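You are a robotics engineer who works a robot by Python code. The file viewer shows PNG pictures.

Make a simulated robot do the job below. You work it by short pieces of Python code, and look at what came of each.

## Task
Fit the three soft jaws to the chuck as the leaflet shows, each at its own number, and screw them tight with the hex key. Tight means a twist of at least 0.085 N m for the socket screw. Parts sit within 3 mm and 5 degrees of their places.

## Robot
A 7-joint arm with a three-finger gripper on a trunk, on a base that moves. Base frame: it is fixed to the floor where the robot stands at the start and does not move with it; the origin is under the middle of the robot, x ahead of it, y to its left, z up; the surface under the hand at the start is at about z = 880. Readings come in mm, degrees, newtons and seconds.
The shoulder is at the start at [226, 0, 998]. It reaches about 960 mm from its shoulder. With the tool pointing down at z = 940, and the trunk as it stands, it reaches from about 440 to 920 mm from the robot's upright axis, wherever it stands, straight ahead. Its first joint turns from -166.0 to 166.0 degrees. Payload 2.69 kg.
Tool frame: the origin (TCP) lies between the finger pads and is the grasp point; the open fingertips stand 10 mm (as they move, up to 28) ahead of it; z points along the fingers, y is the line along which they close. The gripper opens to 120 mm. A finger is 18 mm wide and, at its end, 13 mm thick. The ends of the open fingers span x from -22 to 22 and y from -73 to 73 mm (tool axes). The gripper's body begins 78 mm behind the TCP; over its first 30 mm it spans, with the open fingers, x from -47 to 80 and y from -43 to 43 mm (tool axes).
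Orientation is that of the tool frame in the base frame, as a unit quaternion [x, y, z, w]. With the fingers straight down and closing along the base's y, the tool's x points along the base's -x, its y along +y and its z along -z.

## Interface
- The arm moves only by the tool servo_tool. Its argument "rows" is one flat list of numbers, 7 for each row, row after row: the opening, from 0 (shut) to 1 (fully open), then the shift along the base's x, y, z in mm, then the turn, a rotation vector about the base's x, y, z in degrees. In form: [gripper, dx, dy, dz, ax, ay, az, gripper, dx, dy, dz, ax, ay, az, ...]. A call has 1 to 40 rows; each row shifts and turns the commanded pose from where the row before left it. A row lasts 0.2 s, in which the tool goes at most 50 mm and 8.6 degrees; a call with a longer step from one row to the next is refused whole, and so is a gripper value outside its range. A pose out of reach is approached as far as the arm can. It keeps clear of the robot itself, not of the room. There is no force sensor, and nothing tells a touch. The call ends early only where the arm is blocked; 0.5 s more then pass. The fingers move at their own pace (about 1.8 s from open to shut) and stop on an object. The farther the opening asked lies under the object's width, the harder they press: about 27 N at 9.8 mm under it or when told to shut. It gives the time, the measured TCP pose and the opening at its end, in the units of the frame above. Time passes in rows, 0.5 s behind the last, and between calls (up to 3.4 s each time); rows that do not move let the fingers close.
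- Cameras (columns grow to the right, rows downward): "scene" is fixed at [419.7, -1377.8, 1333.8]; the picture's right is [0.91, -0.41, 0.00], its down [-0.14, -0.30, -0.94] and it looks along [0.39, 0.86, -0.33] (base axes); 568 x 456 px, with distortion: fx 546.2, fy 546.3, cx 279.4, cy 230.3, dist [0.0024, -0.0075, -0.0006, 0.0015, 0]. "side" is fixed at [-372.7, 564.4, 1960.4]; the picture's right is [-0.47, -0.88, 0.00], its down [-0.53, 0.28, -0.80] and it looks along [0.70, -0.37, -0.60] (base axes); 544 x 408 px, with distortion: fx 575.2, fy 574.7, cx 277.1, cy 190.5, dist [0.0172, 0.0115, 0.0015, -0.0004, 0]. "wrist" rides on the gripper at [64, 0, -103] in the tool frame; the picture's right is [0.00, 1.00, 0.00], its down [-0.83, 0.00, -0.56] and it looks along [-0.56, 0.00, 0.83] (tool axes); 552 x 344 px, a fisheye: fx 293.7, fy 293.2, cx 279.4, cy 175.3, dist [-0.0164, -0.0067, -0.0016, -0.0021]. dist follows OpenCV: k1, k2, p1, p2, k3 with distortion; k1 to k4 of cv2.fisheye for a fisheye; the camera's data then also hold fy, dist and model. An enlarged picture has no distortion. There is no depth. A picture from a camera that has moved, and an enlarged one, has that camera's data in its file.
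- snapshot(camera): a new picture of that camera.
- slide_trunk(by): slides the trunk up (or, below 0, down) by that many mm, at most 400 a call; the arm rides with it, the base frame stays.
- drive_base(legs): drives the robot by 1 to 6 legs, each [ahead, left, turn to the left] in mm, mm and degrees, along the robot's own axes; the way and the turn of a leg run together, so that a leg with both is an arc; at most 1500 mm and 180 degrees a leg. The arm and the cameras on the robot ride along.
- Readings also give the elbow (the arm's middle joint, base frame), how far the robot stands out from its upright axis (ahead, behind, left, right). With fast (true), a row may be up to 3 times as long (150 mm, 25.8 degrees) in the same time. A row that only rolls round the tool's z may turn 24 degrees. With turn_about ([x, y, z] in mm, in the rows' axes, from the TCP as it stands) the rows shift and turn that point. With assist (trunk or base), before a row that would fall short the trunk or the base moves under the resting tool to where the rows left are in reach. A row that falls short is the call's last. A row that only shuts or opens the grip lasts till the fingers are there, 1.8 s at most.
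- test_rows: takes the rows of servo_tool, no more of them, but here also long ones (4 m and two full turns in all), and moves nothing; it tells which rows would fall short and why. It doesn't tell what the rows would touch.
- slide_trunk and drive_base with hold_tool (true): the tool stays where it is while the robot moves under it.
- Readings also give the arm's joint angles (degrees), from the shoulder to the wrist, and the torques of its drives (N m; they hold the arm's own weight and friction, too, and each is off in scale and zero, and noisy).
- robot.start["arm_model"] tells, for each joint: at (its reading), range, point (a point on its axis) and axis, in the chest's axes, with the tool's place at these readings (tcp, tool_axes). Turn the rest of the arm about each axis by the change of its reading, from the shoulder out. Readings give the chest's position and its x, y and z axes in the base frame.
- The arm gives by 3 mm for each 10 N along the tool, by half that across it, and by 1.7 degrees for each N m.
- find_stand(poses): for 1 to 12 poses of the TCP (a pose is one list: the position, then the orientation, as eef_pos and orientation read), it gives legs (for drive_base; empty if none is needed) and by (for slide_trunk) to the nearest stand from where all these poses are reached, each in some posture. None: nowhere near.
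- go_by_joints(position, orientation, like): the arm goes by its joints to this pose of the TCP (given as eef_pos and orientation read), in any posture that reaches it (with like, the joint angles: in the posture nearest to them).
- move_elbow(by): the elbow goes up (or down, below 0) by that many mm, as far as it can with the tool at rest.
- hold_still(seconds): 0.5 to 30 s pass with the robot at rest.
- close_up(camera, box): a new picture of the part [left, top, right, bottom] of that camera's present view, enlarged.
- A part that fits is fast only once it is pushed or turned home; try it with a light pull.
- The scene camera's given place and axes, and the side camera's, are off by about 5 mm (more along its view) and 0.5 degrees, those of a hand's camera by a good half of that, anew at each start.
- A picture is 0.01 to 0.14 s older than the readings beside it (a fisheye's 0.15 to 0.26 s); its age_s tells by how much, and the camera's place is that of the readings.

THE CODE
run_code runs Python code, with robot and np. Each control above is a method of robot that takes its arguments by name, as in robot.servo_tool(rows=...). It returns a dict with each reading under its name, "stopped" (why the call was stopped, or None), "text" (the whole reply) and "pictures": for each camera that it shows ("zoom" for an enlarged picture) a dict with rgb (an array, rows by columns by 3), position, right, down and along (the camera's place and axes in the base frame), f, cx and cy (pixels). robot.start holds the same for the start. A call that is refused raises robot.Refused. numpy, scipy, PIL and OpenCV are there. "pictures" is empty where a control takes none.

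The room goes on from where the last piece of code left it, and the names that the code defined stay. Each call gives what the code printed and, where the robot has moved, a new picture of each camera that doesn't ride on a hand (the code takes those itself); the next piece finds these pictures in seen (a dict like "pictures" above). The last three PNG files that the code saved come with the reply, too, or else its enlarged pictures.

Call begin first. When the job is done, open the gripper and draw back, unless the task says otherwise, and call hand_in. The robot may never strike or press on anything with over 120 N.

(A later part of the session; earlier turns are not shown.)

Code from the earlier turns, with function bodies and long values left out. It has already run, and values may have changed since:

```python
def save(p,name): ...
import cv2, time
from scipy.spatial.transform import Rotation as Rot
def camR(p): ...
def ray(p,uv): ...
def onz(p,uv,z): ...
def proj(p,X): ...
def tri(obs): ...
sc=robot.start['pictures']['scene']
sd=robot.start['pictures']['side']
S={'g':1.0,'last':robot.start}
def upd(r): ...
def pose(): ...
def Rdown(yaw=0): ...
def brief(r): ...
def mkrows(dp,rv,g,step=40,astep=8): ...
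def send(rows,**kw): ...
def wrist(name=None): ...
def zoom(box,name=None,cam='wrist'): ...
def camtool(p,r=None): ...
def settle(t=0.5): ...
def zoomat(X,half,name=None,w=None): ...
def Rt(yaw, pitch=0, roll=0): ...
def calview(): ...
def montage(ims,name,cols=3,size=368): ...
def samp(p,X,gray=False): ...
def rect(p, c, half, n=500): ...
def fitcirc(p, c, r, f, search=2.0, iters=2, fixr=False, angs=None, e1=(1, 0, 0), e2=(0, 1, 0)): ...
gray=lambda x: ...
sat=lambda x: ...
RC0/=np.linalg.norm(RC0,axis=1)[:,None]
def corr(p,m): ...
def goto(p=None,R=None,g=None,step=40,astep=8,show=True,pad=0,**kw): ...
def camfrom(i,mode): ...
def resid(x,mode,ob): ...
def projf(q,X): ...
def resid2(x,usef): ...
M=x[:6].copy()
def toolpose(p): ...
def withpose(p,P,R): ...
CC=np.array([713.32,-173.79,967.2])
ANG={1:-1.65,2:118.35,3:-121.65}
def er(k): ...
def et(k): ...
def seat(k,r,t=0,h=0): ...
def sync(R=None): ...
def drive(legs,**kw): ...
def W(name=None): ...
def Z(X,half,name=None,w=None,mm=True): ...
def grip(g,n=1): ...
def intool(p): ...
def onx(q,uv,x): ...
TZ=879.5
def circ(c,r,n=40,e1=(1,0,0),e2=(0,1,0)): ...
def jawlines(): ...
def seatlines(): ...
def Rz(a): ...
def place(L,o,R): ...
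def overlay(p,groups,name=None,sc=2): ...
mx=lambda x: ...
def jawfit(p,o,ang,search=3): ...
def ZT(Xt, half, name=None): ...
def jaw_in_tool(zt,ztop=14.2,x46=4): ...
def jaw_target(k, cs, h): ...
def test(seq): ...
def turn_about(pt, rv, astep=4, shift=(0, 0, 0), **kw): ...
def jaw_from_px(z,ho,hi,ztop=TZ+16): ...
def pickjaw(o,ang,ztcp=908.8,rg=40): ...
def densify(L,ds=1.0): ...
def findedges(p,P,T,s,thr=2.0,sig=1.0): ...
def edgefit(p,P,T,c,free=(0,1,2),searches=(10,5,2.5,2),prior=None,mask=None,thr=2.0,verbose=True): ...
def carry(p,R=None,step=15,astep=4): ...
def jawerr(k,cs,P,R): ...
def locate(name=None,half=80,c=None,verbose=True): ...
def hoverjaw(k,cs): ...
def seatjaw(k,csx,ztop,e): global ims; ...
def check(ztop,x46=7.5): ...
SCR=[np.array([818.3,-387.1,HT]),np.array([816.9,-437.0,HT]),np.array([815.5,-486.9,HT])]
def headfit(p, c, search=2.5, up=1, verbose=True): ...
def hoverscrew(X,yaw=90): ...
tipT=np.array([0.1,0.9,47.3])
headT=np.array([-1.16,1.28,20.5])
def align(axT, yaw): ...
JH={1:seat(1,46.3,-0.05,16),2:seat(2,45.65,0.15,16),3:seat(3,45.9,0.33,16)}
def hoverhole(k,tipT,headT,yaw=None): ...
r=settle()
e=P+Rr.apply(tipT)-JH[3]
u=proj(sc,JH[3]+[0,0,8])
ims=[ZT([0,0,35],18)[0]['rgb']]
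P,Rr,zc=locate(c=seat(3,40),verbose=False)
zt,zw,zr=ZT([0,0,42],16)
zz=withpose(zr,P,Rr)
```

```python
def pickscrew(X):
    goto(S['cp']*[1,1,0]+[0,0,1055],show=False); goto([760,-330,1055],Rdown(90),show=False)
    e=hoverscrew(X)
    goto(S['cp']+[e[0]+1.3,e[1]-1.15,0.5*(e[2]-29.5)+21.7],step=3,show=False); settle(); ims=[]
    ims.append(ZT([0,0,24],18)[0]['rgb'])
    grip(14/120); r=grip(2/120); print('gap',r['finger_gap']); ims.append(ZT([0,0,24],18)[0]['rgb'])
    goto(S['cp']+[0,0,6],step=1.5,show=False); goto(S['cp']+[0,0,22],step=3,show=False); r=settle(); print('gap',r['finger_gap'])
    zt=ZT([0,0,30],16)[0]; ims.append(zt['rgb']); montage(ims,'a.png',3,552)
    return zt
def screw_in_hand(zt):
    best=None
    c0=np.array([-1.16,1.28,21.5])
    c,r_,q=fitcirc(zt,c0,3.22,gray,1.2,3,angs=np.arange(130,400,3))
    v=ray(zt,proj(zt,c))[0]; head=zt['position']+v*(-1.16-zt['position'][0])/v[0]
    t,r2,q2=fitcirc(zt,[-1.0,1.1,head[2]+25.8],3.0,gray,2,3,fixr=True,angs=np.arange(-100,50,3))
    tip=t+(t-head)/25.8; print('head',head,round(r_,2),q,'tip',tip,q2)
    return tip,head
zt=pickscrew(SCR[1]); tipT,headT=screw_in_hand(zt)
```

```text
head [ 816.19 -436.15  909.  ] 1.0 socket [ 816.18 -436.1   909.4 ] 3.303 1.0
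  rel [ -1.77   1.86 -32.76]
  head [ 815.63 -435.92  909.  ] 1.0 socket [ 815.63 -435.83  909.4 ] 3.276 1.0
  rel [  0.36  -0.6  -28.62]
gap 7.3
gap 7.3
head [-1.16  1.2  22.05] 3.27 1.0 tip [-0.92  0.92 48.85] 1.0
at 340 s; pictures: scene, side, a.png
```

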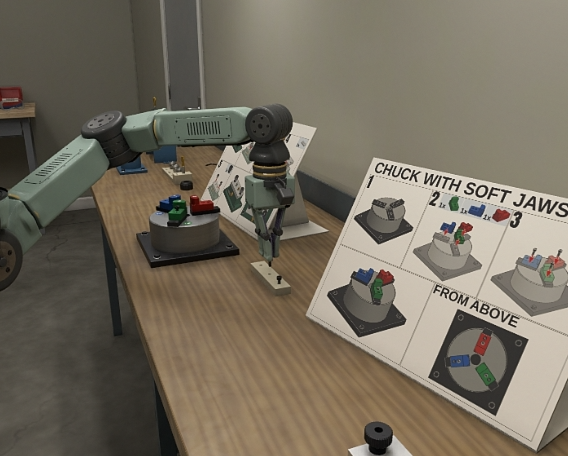

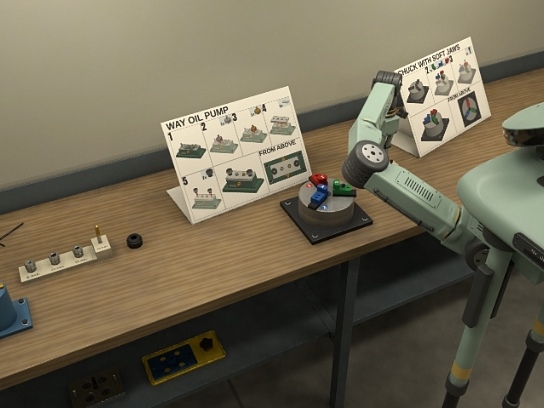

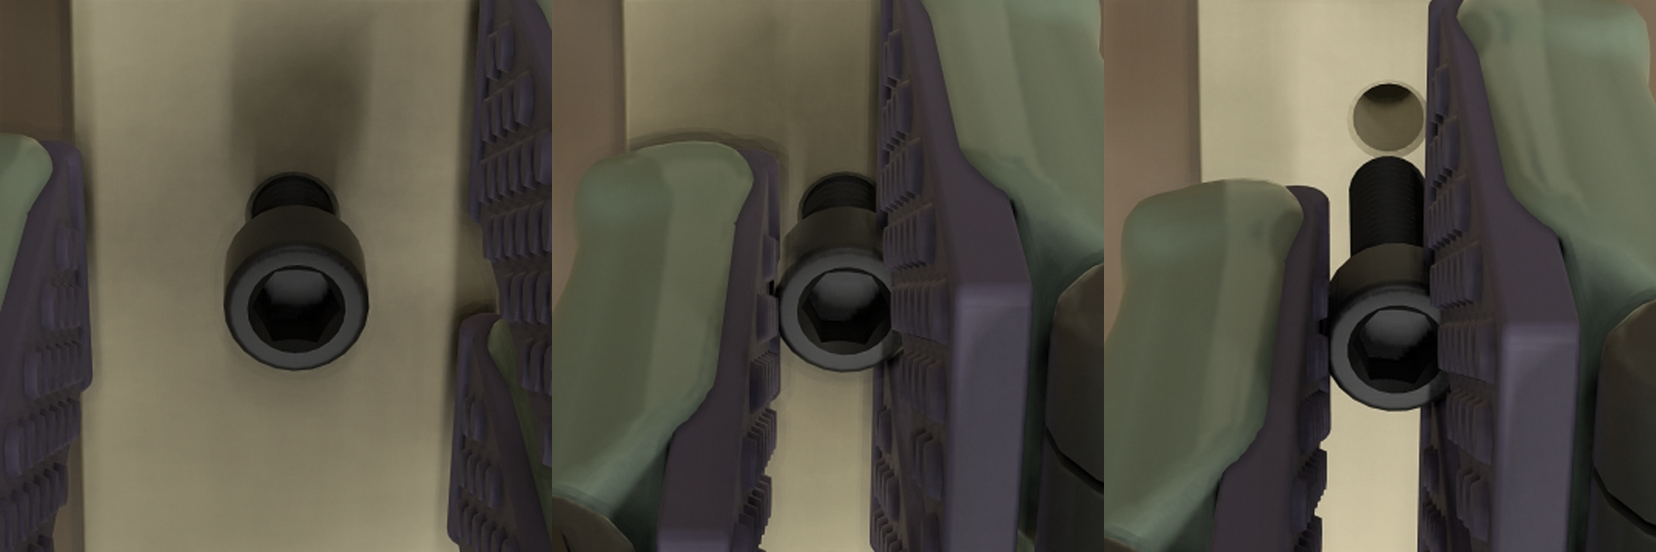

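```python
carry([800,-400,1010],Rdown(130),astep=6); carry([770,-320,1068],Rdown(200),astep=6); carry([720,-240,1068],Rdown(270),astep=6); print(S['last']['finger_gap'],S['last']['joint angles'])
e=hoverhole(2,tipT,headT); brief(S['last'])
def lowerscrew(k,e,tipT):
    depth=tipT[2]-28.1-15.7-0.4
    t2,h2=screw_in_hand(ZT([0,0,30],16)[0])
    if np.linalg.norm(h2-headT)>0.7: print('screw shifted'); return
    goto(S['cp']+[-e[0]*0.5,-e[1]*0.5,-e[2]-depth],step=1.2,show=False); r=settle(); brief(r)
    P,Rr,zc=locate(c=seat(k,40),verbose=False); e=P+Rr.apply(tipT)-JH[k]; print('tip off',e)
    ZT([0,0,35],18,'b.png')
lowerscrew(2,e,tipT)
```

```text
7.3 [-74.7, 117.1, 66.7, 95.5, 59.2, 107.9, -121.1]
tip off [-0.15  1.61  6.37]
tip off [0.25 0.23 4.35]
tip off [0.3  0.15 1.87]
t 353.2 pos [ 690.6 -132.5 1033.2] eul [-62.01  -0.61  -0.1 ] gap 7.3 stop None 
   q [-85.5, 110.1, 66.5, 96.4, 66.1, 109.0, -137.4] tau [-0.24, 15.69, -9.49, -4.01, 0.05, -0.14, -0.01]
head [-1.16  1.25 22.04] 3.27 1.0 tip [ 1.27 -0.28 48.84] 0.7000000000000001
t 355.2 pos [ 690.5 -133.6 1026.7] eul [-62.01  -0.61  -0.1 ] gap 7.3 stop None 
   q [-85.7, 109.6, 67.0, 97.2, 66.5, 108.4, -137.6] tau [-0.41, 15.89, -9.73, -4.02, 0.03, -0.11, 0.0]
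tip off [ 0.34 -0.06 -4.86]
at 355 s; pictures: scene, side, a.png, b.png
```

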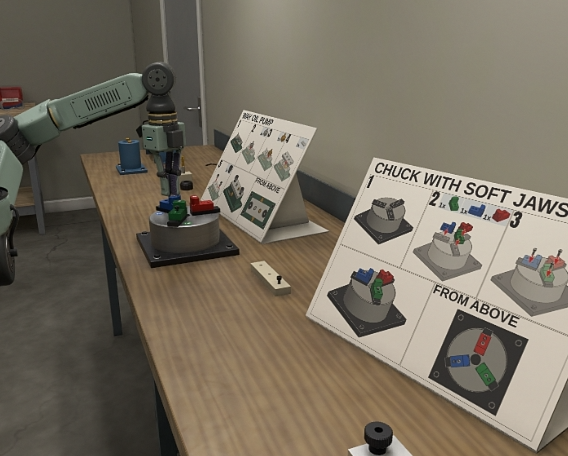

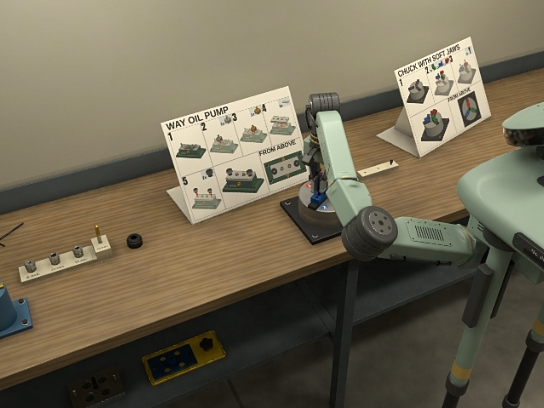

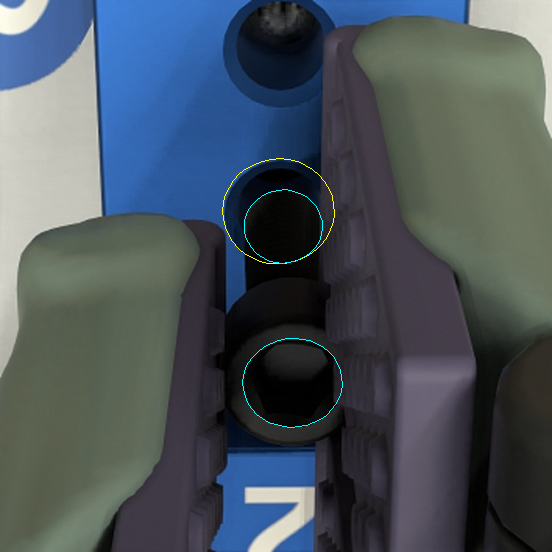

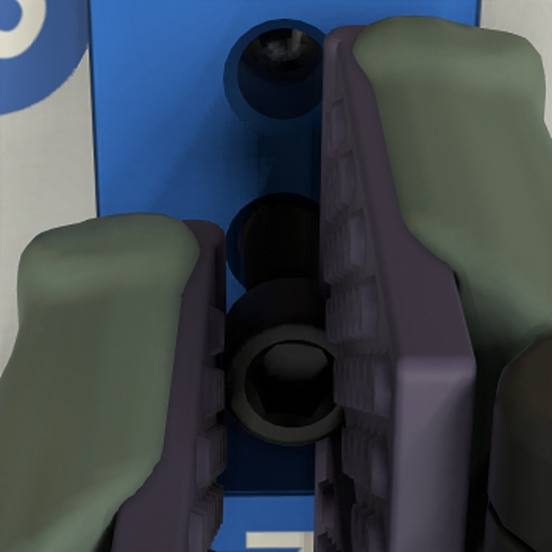

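```python
def releasescrew(k,name):
    grip(14/120); settle(1)
    goto(S['cp']+[0,0,8],step=4,show=False); grip(30/120)
    ZT([0,0,42],16,name)
releasescrew(2,'b.png')
goto(S['cp']*[1,1,0]+[0,0,1055],show=False); goto([720,-250,1055],Rdown(190),show=False)
zt=pickscrew(SCR[2]); tipT,headT=screw_in_hand(zt)
```

```text
head [ 815.21 -486.97  909.  ] 1.0 socket [ 815.21 -486.92  909.4 ] 3.293 1.0
  rel [ -1.05   0.81 -31.97]
  head [ 813.7  -486.21  909.  ] 1.0 socket [ 813.71 -486.15  909.4 ] 3.296 1.0
  rel [ -0.58  -0.37 -29.8 ]
gap 7.1
gap 7.1
head [-1.16  1.22 21.31] 3.31 1.0 tip [-1.35  1.34 48.11] 1.0
at 378 s; pictures: scene, side, b.png, a.png
```

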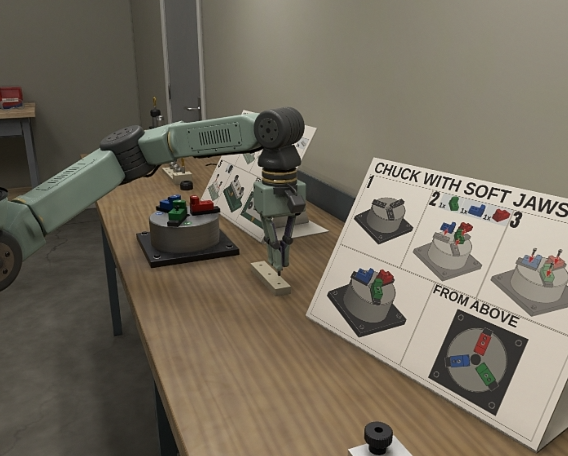

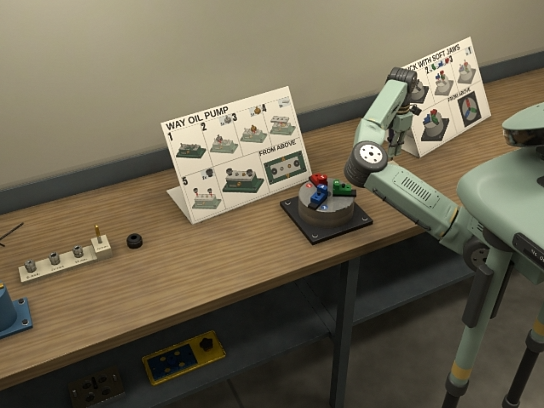

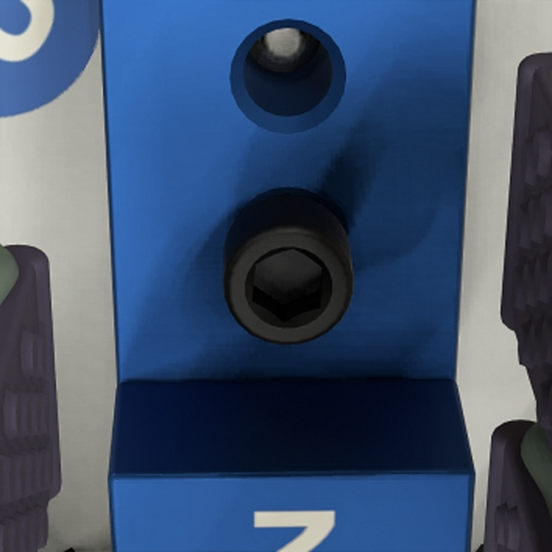

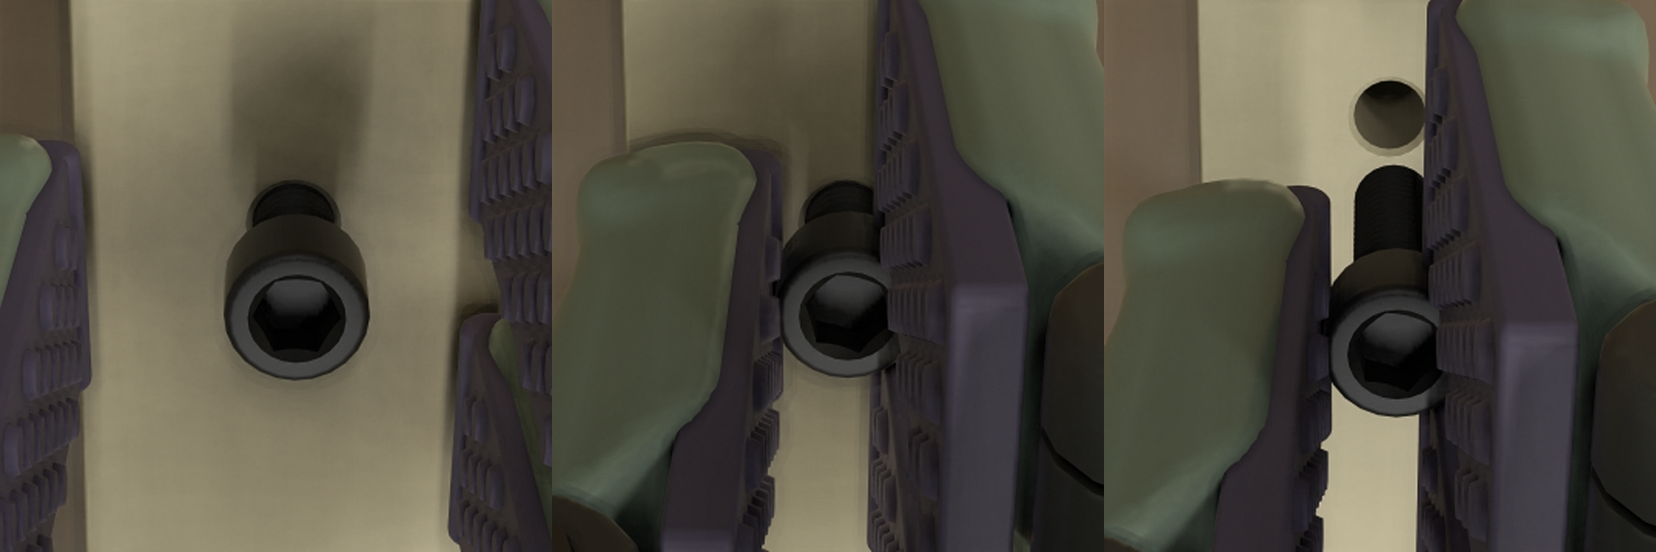

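```python
carry([790,-420,1010],Rdown(120),astep=6); carry([760,-300,1068],Rdown(178),astep=6); print(S['last']['finger_gap'],S['last']['joint angles'])
e=hoverhole(1,tipT,headT); brief(S['last'])
lowerscrew(1,e,tipT)
```

```text
7.1 [-64.4, 121.1, 72.3, 90.6, 57.6, 104.9, -33.4]
tip off [1.03 0.98 7.11]
tip off [ 0.61 -0.1   3.78]
tip off [-0.25  0.16  2.27]
t 388.3 pos [ 759.2 -174.1 1033.1] eul [177.71  -0.13   0.57] gap 7.1 stop None 
   q [-73.5, 115.2, 74.3, 87.2, 65.2, 105.4, -18.4] tau [-0.21, 16.79, -9.52, -4.65, 0.0, -0.15, -0.07]
head [-1.16  1.23 21.31] 3.27 0.611111111111111 tip [ 1.28  0.58 48.11] 0.7
t 390.1 pos [ 760.7 -174.4 1027.4] eul [177.82  -0.13   0.57] gap 7.1 stop None 
   q [-73.7, 114.8, 74.6, 88.0, 65.5, 104.9, -18.6] tau [-0.31, 16.93, -9.64, -4.23, 0.05, -0.13, -0.06]
tip off [-0.3   0.15 -3.63]
at 390 s; pictures: scene, side, a.png, b.png
```

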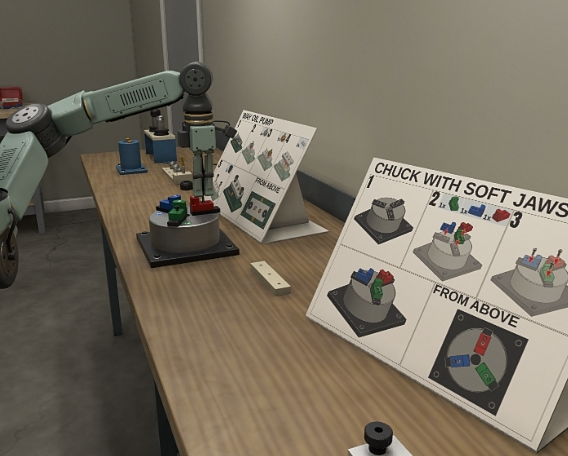

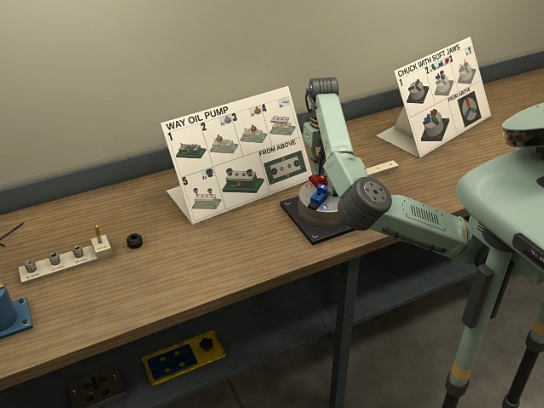

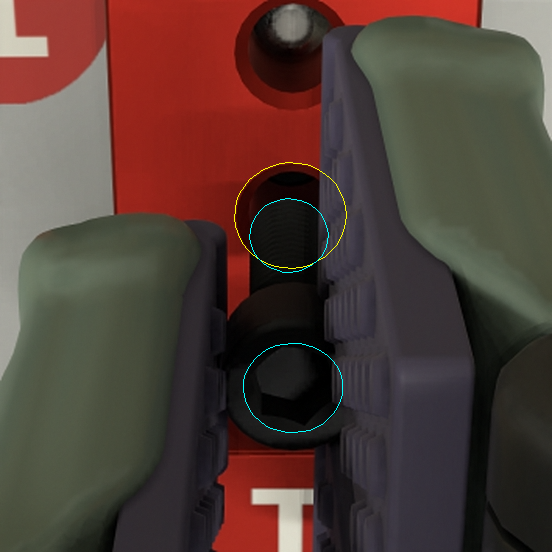

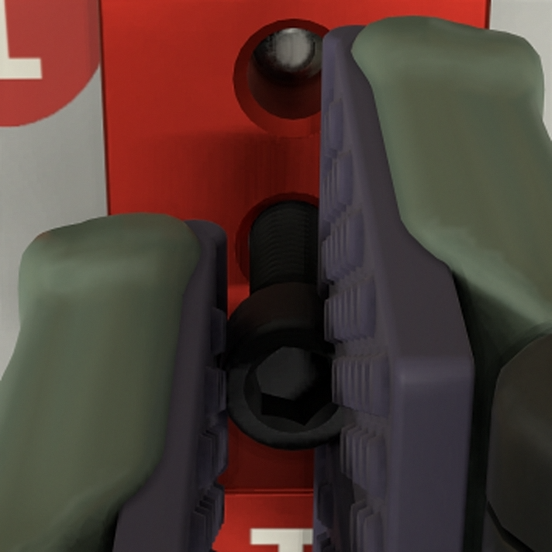

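```python
releasescrew(1,'b.png')
goto(S['cp']*[1,1,0]+[0,0,1050],g=1,show=False)
goto([CC[0],CC[1],1045],Rdown(0),show=False)
SV=[]; rolls=[]
for yaw in range(0,301,60):
    goto(None,Rdown(yaw),show=False); r=settle()
    P,R,zc=locate(verbose=False); rolls.append((yaw,P,R)); print(yaw,P-S['cp'],(R*S['cR'].inv()).as_rotvec(degrees=True),r['joint angles'])
    w=withpose(S['w0'],P,R); d={}
    for k in (1,2,3):
        X=JH[k]+[0,0,10]; u=proj(w,X); h=12/np.linalg.norm(X-w['position'])*294
        d[k]=withpose(zoom([u[0]-h,u[1]-h,u[0]+h,u[1]+h]),P,R)
    SV.append(d)
montage([rect(d[k],JH[k]+[0,0,10],8,200) for k in (1,2,3) for d in SV],'a.png',6,200)
```

```text
0 [0.23 2.73 0.77] [-0.11 -0.02  0.18] [-77.7, 108.5, 63.7, 93.9, 67.8, 113.3, 154.7]
60 [0.29 1.45 0.25] [-0.01  0.2   0.05] [-80.1, 113.8, 68.5, 94.2, 63.3, 107.9, 97.3]
120 [1.47 1.52 0.96] [-0.12  0.13  0.17] [-80.4, 114.7, 69.1, 93.9, 62.5, 107.2, 37.7]
180 [1.56 2.41 0.61] [0.04 0.05 0.12] [-80.1, 113.8, 68.2, 93.9, 63.4, 108.2, -22.7]
240 [0.81 2.8  0.1 ] [ 0.08 -0.01  0.11] [-80.5, 114.1, 68.7, 94.4, 63.1, 107.4, -82.6]
300 [0.72 2.69 0.65] [ 0.16  0.03 -0.16] [-80.6, 115.1, 69.3, 94.1, 62.3, 106.9, -141.9]
at 413 s; pictures: scene, side, b.png, a.png
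```

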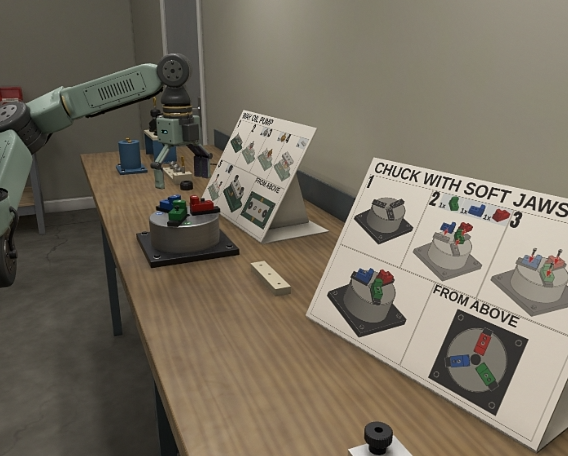

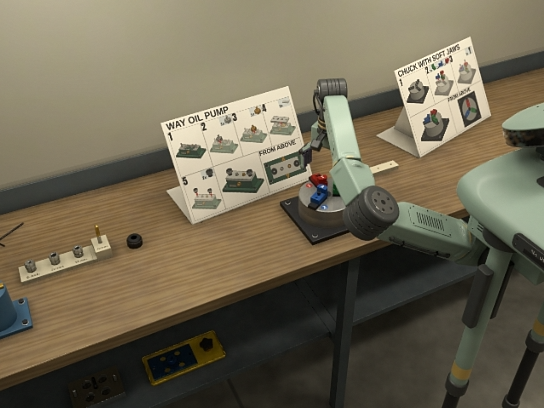

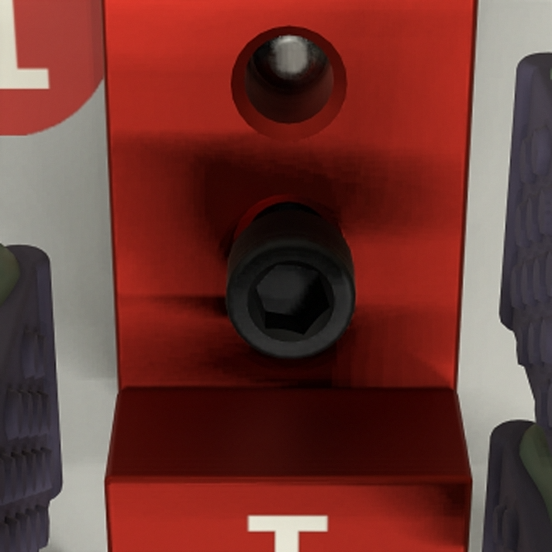

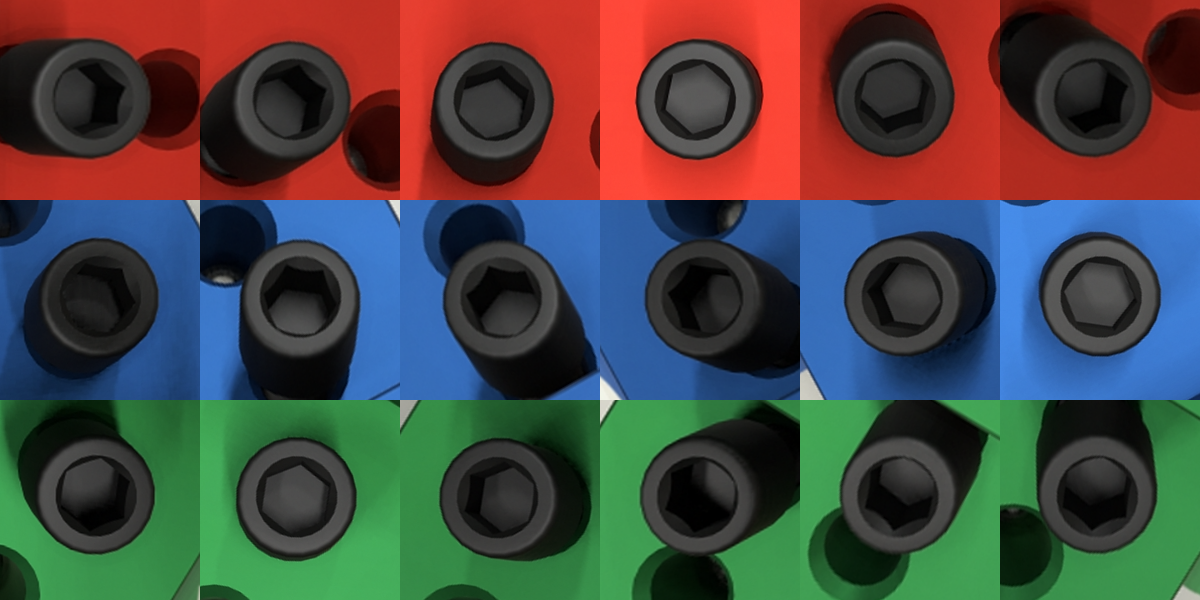

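```python
M[:3]+=RC0@np.array([0.9,0,0]); print(intool(S['w0'])['position'])
def headtri(vs,X):
    X=np.array(X,float)
    for it in range(2):
        ob=[]
        for q in vs:
            d=X-q['position']; a0=np.degrees(np.arctan2(d[1],d[0]))
            c,r_,qq=fitcirc(q,X,3.27,gray,1.0 if it==0 else 0.45,2)
            if qq>0.55 and abs(r_-3.27)<0.12: ob.append((q,proj(q,c)))
        X,e=tri(ob)
    return X,e
def hexang(q,X,show=False):
    a=np.radians(np.arange(0,360,2)); out=[]
    Xs=X+[0,0,-0.6]+np.stack([np.cos(a),np.sin(a),0*a],-1)[:,None,:]*np.array([2.55,2.65,2.75,2.85])[None,:,None]
    v=samp(q,Xs,True).mean(1); c=(v*np.exp(6j*a)).mean()
    return (np.degrees(np.angle(c))/6)%60,abs(c)
SH={}
for k in (1,2,3):
    SH[k],e=headtri([d[k] for d in SV],JH[k]+[0,0,10]); print(k,SH[k],SH[k]-seat(k,45.9,0,16),e)
    print('   ',[tuple(np.round(hexang(d[k],SH[k]),1)) for d in SV])
montage([rect(SV[i][k],SH[k],6,400) for k,i in ((1,3),(2,5),(3,1))],'a.png',3,400)
```

```text
[  62.35   -1.29 -100.62]
1 [ 759.18 -175.13  993.01] [-0.02 -0.01  9.81] [0.07, 0.06, 0.05, 0.04, 0.05, 0.05]
    [(np.float64(51.4), np.float64(3.6)), (np.float64(46.7), np.float64(2.1)), (np.float64(1.0), np.float64(0.7)), (np.float64(17.9), np.float64(3.1)), (np.float64(49.3), np.float64(1.5)), (np.float64(47.4), np.float64(1.8))]
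2 [ 691.59 -133.43  993.05] [ 0.07 -0.04  9.85] [0.06, 0.06, 0.03, 0.03, 0.06, 0.02]
    [(np.float64(25.0), np.float64(2.0)), (np.float64(27.5), np.float64(1.5)), (np.float64(20.8), np.float64(2.8)), (np.float64(24.7), np.float64(3.0)), (np.float64(18.5), np.float64(1.6)), (np.float64(50.9), np.float64(2.8))]
3 [ 689.28 -212.81  993.05] [0.04 0.05 9.85] [0.08, 0.04, 0.03, 0.04, 0.05, 0.04]
    [(np.float64(3.3), np.float64(0.8)), (np.float64(20.9), np.float64(1.9)), (np.float64(51.8), np.float64(1.2)), (np.float64(52.8), np.float64(1.9)), (np.float64(53.2), np.float64(2.5)), (np.float64(49.5), np.float64(2.3))]
at 413 s; pictures: a.png
```

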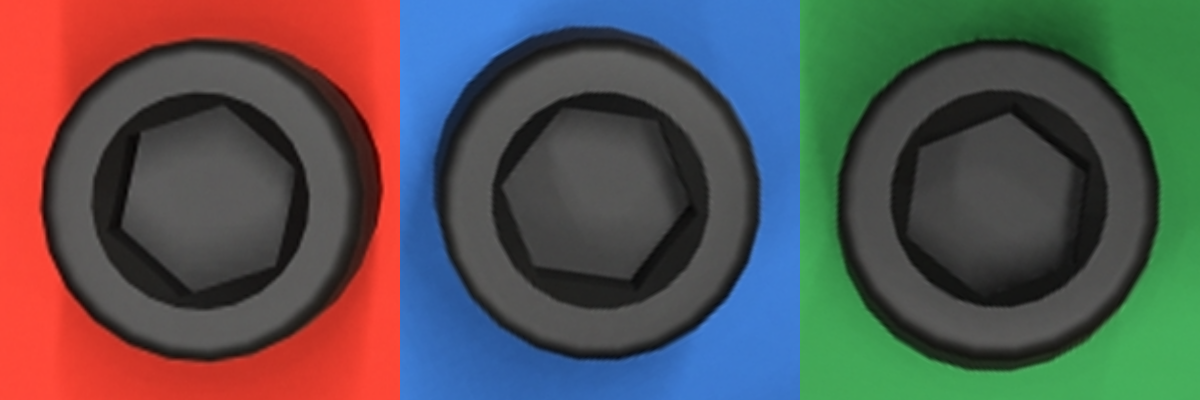

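```python
HEX={1:17.9,2:50.9,3:20.9}
goto([700,-250,1070],Rdown(200),show=False); goto([690,-340,1070],Rdown(100),show=False); goto([690,-370,1070],Rdown(0),show=False)
drive([[0,1030,0]]); print(S['last']['elbow'])
goto([830,650,1070],Rdown(0)); settle()
w=W('a.png'); z=Z([1050,650,882],90,'b.png')
```

```text
base [81.5, 647.5, 0.0] tcp [ 691.66  661.5  1070.04] chest [202.3, 648.2, 997.5]
[486.8, 915.6, 1149.9]
t 432.3 pos [ 828.4  650.4 1068.7] eul [-0.11  0.23 -0.11] gap 120.0 stop None 
   q [-42.8, 113.5, 70.3, 76.4, 69.8, 113.4, 137.9] tau [-0.41, 17.82, -9.31, -3.39, 0.12, -0.07, -0.11]
at 433 s; pictures: scene, side, a.png, b.png
```

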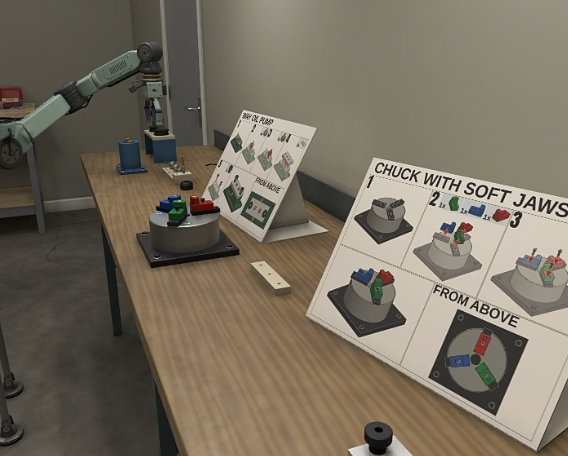

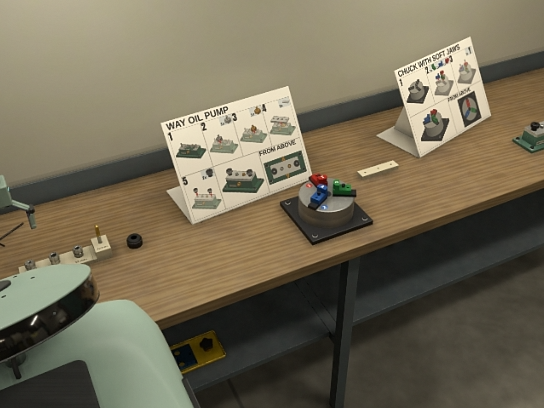

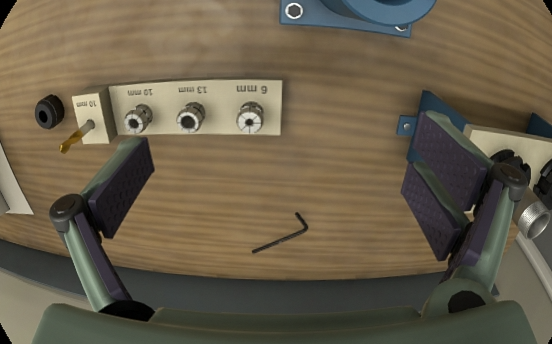

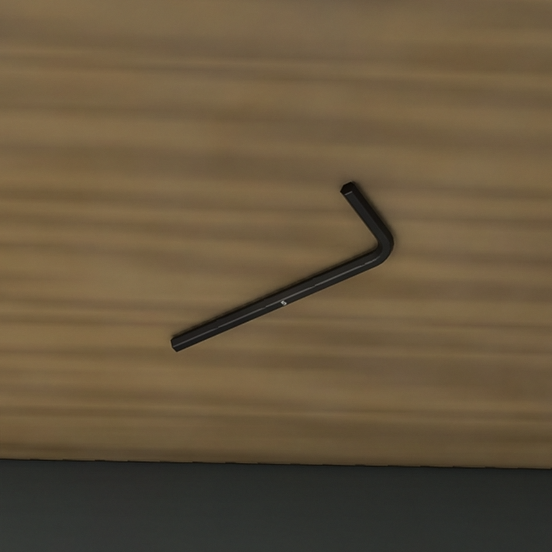

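```python
K=onz(z,[(174,345),(391,251),(347,187)],TZ+2.5); print(K, np.linalg.norm(K[0]-K[1]),np.linalg.norm(K[2]-K[1]),np.degrees(np.arctan2(*(K[1]-K[0])[1::-1])),np.degrees(np.arctan2(*(K[2]-K[1])[1::-1])))
print('back edge',onz(z,[(0,459),(551,466)],TZ))
print('stand foot',onz(w,[(398,116),(397,136),(421,90),(407,162)],TZ))
print('stand top',tri([(w,(470,125)),(sc,(152.5,140))]),'holder',tri([(w,(536,222)),(sc,(160,117))]))
print('drill',tri([(w,(62,151)),(sd,(96,225))]))
print('tall drill height', [ (zz,onz(sc,(154,97),zz)) for zz in (1080,1100,1120)])
print('blue holder', tri([(sc,(129,141)),(w,(385,0))]))
kang=np.degrees(np.arctan2(*(K[1]-K[0])[1::-1]))
q=Rdown(kang-180).as_quat()
print(robot.find_stand(poses=[[*K[1][:2],908,*q],[*K[1][:2],980,*q]])['text'])
```

```text
[[1094.7   611.68  882.  ]
 [1046.67  689.38  882.  ]
 [1017.43  673.04  882.  ]] 91.336319183142 33.49897413181029 121.7194257519012 -150.81185258139172
back edge [[1165.68  537.28  879.5 ]
 [1169.83  762.15  879.5 ]]
stand foot [[878.96 783.   879.5 ]
 [904.04 786.6  879.5 ]
 [845.68 806.14 879.5 ]
 [939.04 808.09 879.5 ]]
stand top (array([854.33, 828.4 , 953.34]), [1.29, 1.29]) holder (array([ 906.  ,  889.1 , 1035.42]), [0.9, 0.9])
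drill (array([870.09, 442.67, 971.36]), [0.5, 0.5])
tall drill height [(1080, array([ 962.79, 1258.01, 1080.  ])), (1100, array([ 919.99, 1050.3 , 1100.  ])), (1120, array([ 877.2 ,  842.59, 1120.  ]))]
blue holder (array([751.76, 720.37, 974.08]), [5.51, 5.51])
legs: [[225.0, 0.0, 0.0]]
by: 0.0
at 433 s; pictures: scene, side
```

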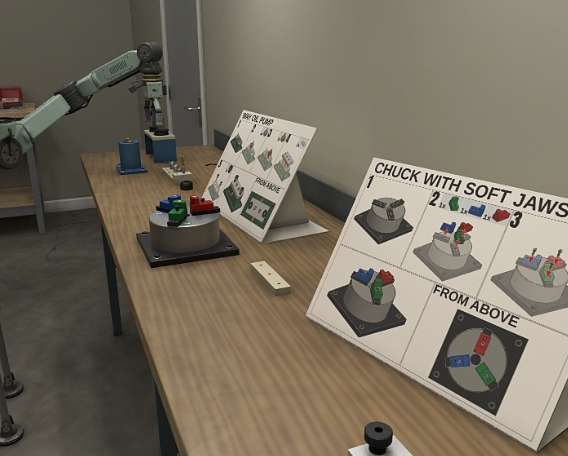

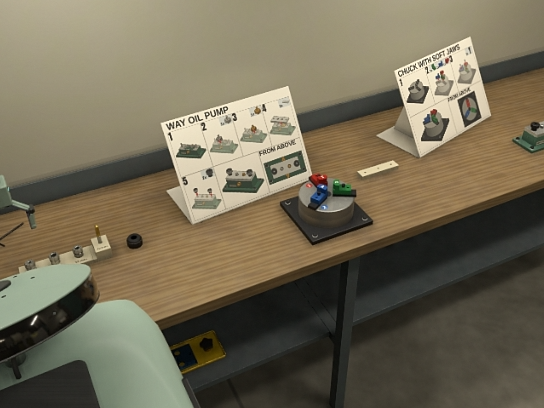

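```python
goto([780,640,1060],Rdown(100),show=False); goto(None,Rdown(200),show=False); goto(None,Rdown(270),show=False)
drive([[130,-80,0]]); print(S['last']['elbow'],S['last']['stands out'])
kd=Rz(kang).apply([1,0,0]); gk=K[1]-kd*29
test([([gk[0],gk[1],980],Rdown(kang-180)),([gk[0],gk[1],906],Rdown(kang-180))]);
```

```text
base [208.8, 567.0, -0.0] tcp [ 910.66  558.6  1059.62] chest [333.4, 566.8, 996.5]
[652.2, 784.3, 1184.2] [784.0, 306.0, 306.0, 306.0]
every row is in reach
at 443 s; pictures: scene, side
```

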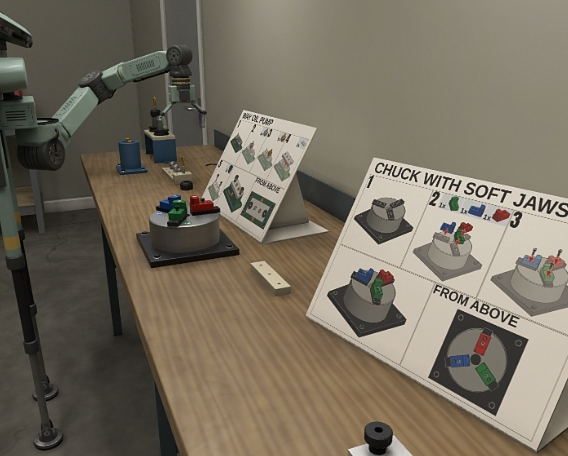

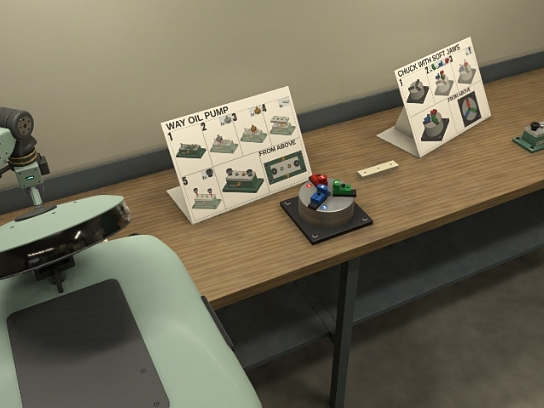

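```python
goto([gk[0]+10,gk[1]-20,1000],Rdown(kang-180),g=60/120,step=20,show=False); goto([gk[0]+15,gk[1]-25,940],step=15); r=settle(); print(r['elbow'])
w=W(); kv=[Z(gk-kd*15,58,'a.png',w=w),Z(K[1]+[-10,-10,0],25,'b.png',w=w),Z(K[0],14,'c.png',w=w)]
```

```text
t 447.4 pos [1075.5  640.5  939.3] eul [-58.82  -0.16   0.04] gap 60.1 stop None 
   q [-35.6, 109.6, 94.0, 55.7, 71.6, 97.6, -142.1] tau [-0.33, 22.96, -8.41, -3.25, 0.01, -0.16, -0.08]
[733.4, 731.4, 1113.7]
at 448 s; pictures: scene, side, a.png, b.png, c.png
```

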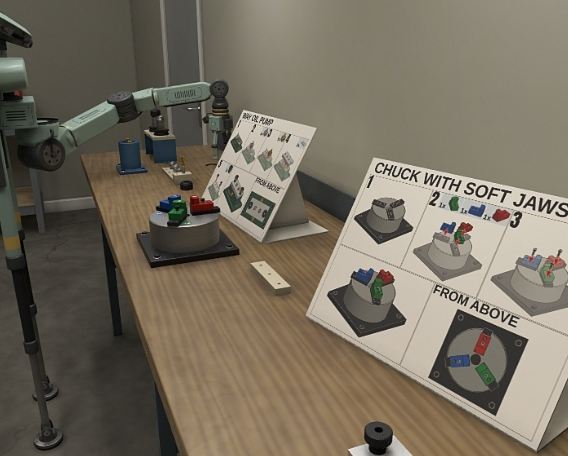

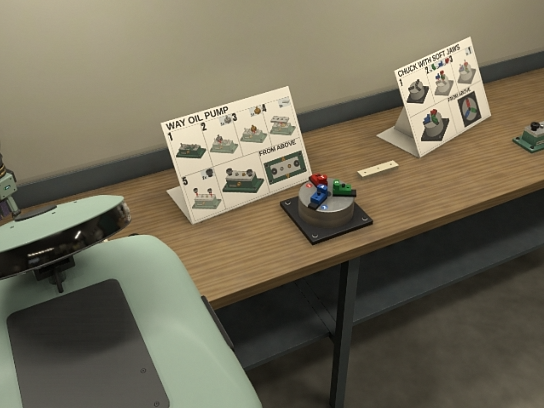

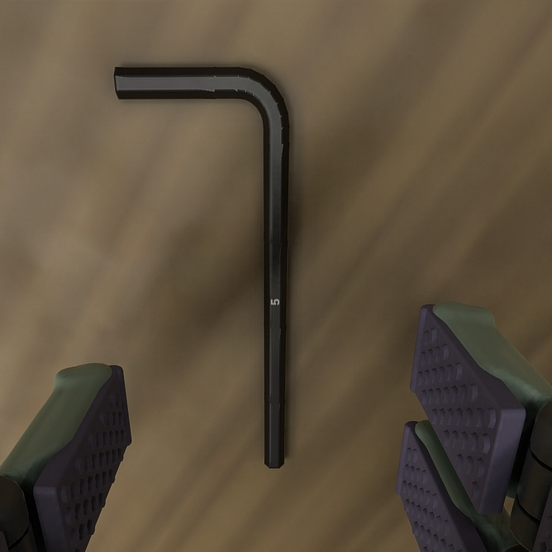

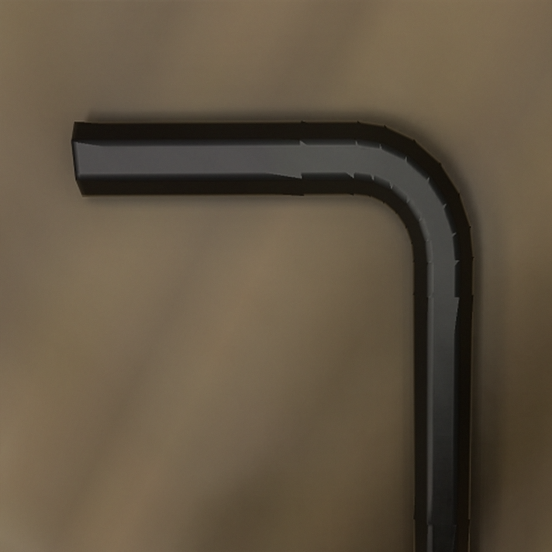

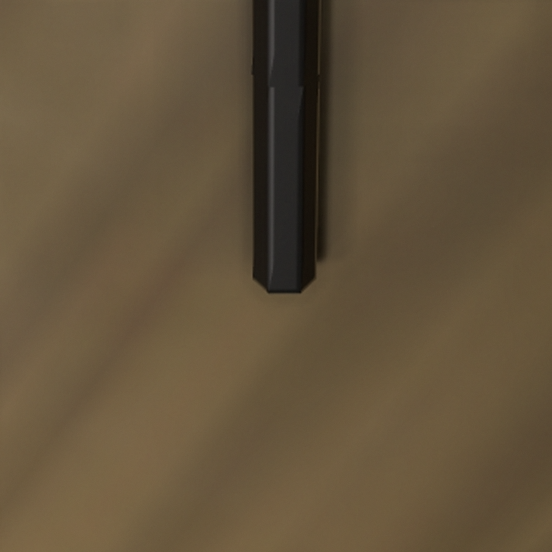

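```python
zc_=TZ+2.5
tipc=onz(kv[2],[(253,277),(316,277)],zc_); print(tipc,np.linalg.norm(tipc[0]-tipc[1]))
lc=onz(kv[1],[(414,300),(472,300)],zc_); print(lc,np.linalg.norm(lc[0]-lc[1]))
sa=onz(kv[1],[(74,123),(81,194),(290,123),(290,194)],zc_); print(sa,np.linalg.norm(sa[2]-sa[3]))
KT=tipc.mean(0); kd=lc.mean(0)-KT; kd/=np.linalg.norm(kd); kang=np.degrees(np.arctan2(kd[1],kd[0]))
kn=np.cross([0,0,1],kd); se=sa[:2].mean(0); sm=sa[2:].mean(0)
print(KT,kang,'long',(se-KT)@kd,(sm-KT)@kd,'short',(se-KT)@kn)
KL=(sm-KT)@kd; KS=(se-KT)@kn
KEY0=(KT.copy(),kang)
def keylines(rb=7.5,h=2.89):
    # key frame: origin tip, x toward the bend, y along the short arm
    L=[]
    for s in (h,-h):
        a=np.radians(np.arange(0,91,15)); rr=rb+s
        arc=np.c_[KL-rb+rr*np.sin(a),rb-rr*np.cos(a),0*a]
        L.append(np.vstack([[0,-s,0],arc,[KL+s,KS,0]]))
    L.append(np.array([[0,h,0],[0,1.44,2.5],[0,-1.44,2.5],[0,-h,0],[0,-1.44,-2.5],[0,1.44,-2.5],[0,h,0]]))
    L.append(np.array([[KL+h,KS,0],[KL+1.44,KS,2.5],[KL-1.44,KS,2.5],[KL-h,KS,0],[KL-1.44,KS,-2.5],[KL+1.44,KS,-2.5],[KL+h,KS,0]]))
    return L
overlay(kv[0],[(place(keylines(),KT,Rz(kang)),'yellow')],'a.png');
```

```text
[[1092.78  610.69  882.  ]
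 [1097.64  613.62  882.  ]] 5.670866103142991
[[1050.75  679.15  882.  ]
 [1055.44  682.01  882.  ]] 5.493232451129943
[[1017.51  675.31  882.  ]
 [1020.3   670.65  882.  ]
 [1033.98  685.36  882.  ]
 [1036.59  680.59  882.  ]] 5.44074284206641
[1095.21  612.15  882.  ] 121.60942441958267 long 91.79942746874464 91.72240196158279 short 33.10060809812677
at 448 s; pictures: a.png
```

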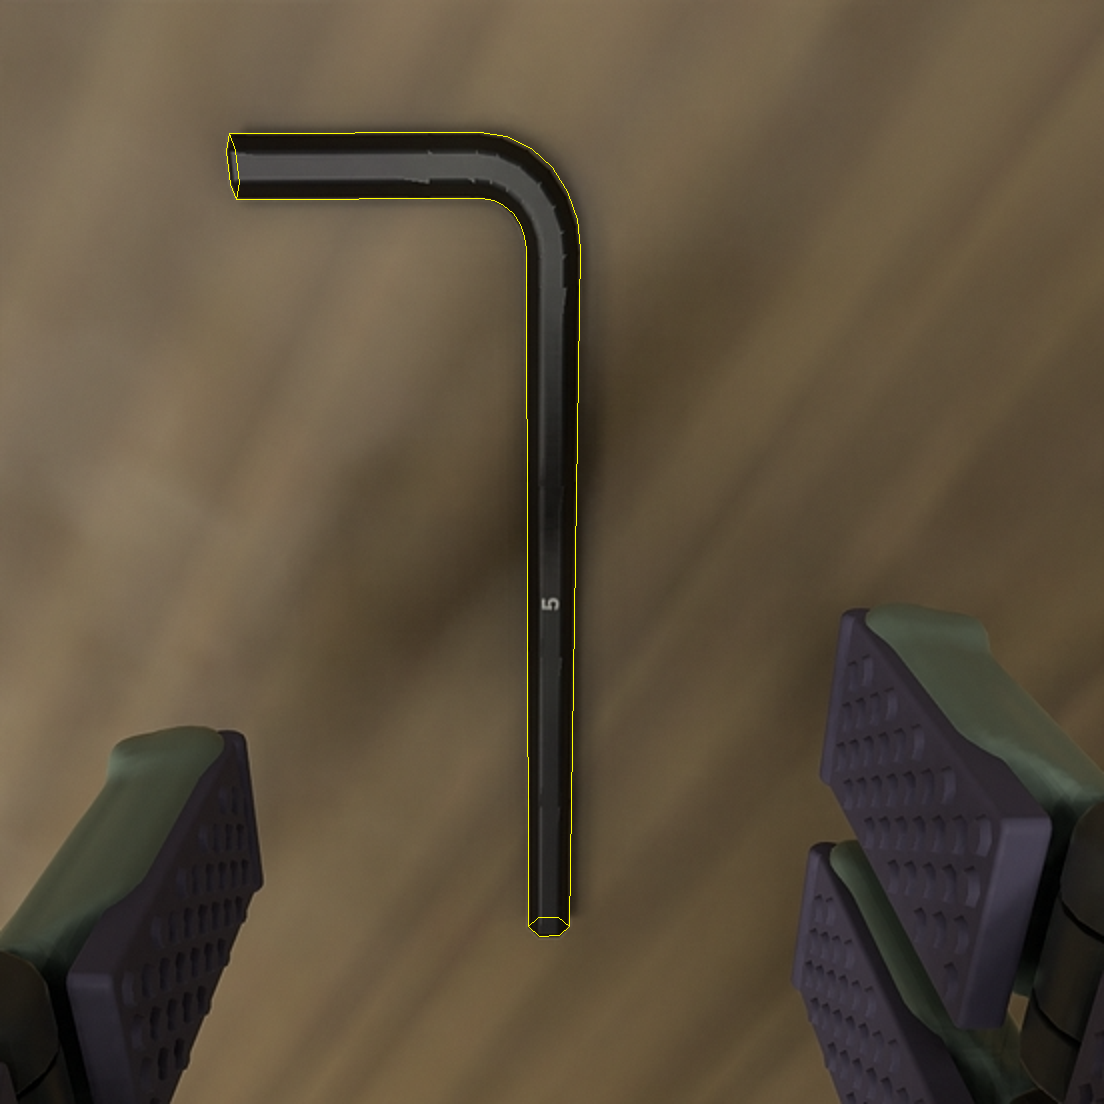

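```python
PK,TK=densify(keylines()[:2],1.0)
def keyfit(p,o,R,free=(0,1,2,5),searches=(10,5,2.5,2),prior=None,name=None,verbose=True,sel=None,c=(60,0,0)):
    m=np.ones(len(PK),bool) if sel is None else sel
    P_=R.apply(PK[m])+o; T_=R.apply(TK[m]); cc=R.apply(c)+o
    x,inl=edgefit(p,P_,T_,cc,free=free,searches=searches,prior=prior,verbose=verbose)
    dR=Rot.from_rotvec(x[3:],degrees=True); o2=dR.apply(o-cc)+cc+x[:3]; R2=dR*R
    if name: overlay(p,[(place(keylines(),o2,R2),'yellow'),([a[None] for a in inl],'cyan')],name)
    return o2,R2
gk=KT+kd*60
goto([gk[0],gk[1],920],Rdown(kang-180),g=18/120,step=10,show=False); settle()
def key_rel():
    z=Z(gk,55); o,R=keyfit(z,KT,Rz(kang),free=(0,1,5),verbose=False); P,Rr=toolpose(wrist())
    return Rr.inv().apply(o+R.apply([60,0,0])-P),(R*Rz(kang).inv()).as_rotvec(degrees=True)[2]
e,da=key_rel(); print(e,da)
goto(S['cp']+Rdown(kang-180).apply([e[0],e[1],0])+[0,0,-9],step=3,show=False); r=settle(); print(key_rel(),r['joint torques'])
ref=None
for i in range(7):
    r=settle(); zt=ZT([22,-5,26],22)[0]
    g_=cv2.cvtColor(zt['rgb'],cv2.COLOR_RGB2GRAY).astype(np.float32)
    if ref is None: ref=g_[30:200,30:330]; 
    mt=cv2.matchTemplate(g_,ref[20:,:],cv2.TM_CCOEFF_NORMED); yy,xx=np.unravel_index(mt.argmax(),mt.shape)
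    print(round(S['cp'][2],1),r['eef_pos'][2],'shift',xx-30,yy-50,r['joint torques'][1:4])
    if i==0: t0=r['joint torques'][1]
    if r['joint torques'][1]<t0-1.5: break
    goto(S['cp']+[0,0,-0.8],show=False)
save(zt,'a.png')
```

```text
[-0.71  0.62 38.56] -0.12438886598656117
(array([-0.49,  0.04, 28.63]), np.float64(-0.0654892570391957)) [-0.18, 22.18, -8.85, -3.87, 0.06, -0.11, -0.05]
911.0 910.3 shift 0 0 [22.27, -8.84, -3.42]
910.2 910.2 shift 2 -14 [21.8, -8.69, -3.88]
909.4 908.6 shift -8 -4 [22.27, -8.89, -3.29]
908.6 908.6 shift -7 -4 [22.19, -8.72, -3.64]
907.8 908.4 shift 1 -9 [21.23, -8.28, -4.04]
907.0 908.4 shift 2 -9 [20.73, -7.58, -3.71]
at 456 s; pictures: scene, side, a.png
```

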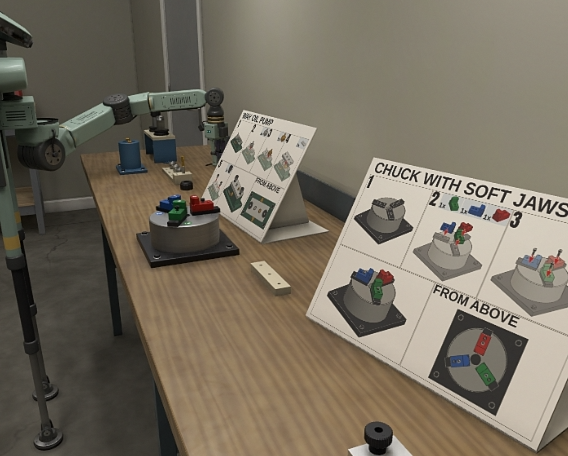

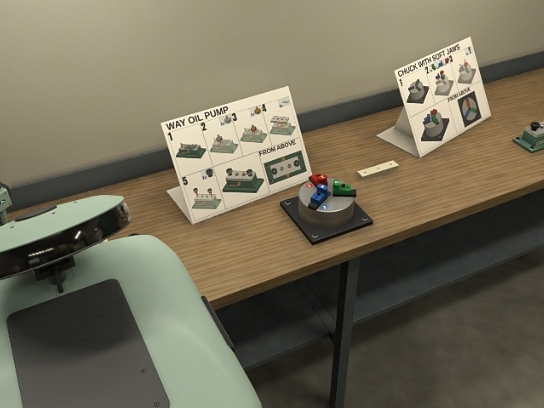

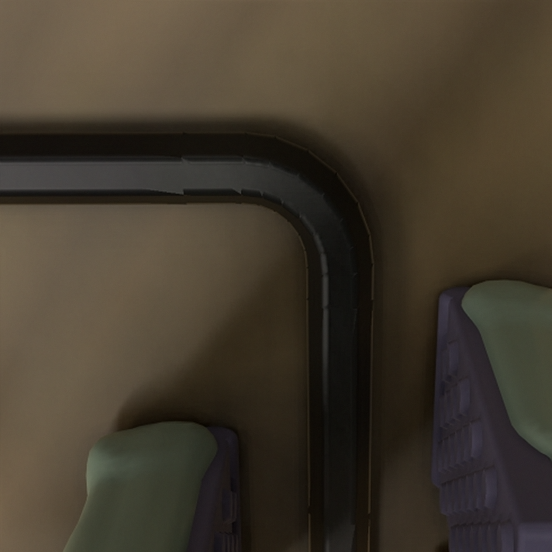

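```python
goto(S['cp']+[0,0,0.8],show=False); settle(); ims=[]
grip(9/120); r=grip(0); brief(r); ims.append(ZT([0,0,26],50)[0]['rgb'])
goto(S['cp']+[0,0,6],step=1.5,show=False); r=settle(2); brief(r); zt=ZT([0,0,26],50)[0]; ims.append(zt['rgb'])
montage(ims,'a.png',2,552)
```

```text
t 459.6 pos [1062.6  663.1  910. ] eul [-58.67  -0.21   0.14] gap 0.2 stop None 
   q [-40.8, 108.0, 94.4, 62.2, 72.2, 94.5, -142.8] tau [-0.08, 19.08, -7.48, -3.0, 0.02, -0.19, 0.0]
t 462.7 pos [1061.2  662.4  913.7] eul [-58.82  -0.16   0.04] gap 0.2 stop None 
   q [-40.7, 108.3, 94.2, 61.9, 72.0, 94.8, -142.7] tau [-0.25, 21.83, -8.82, -3.53, 0.07, -0.08, -0.06]
at 463 s; pictures: scene, side, a.png
```

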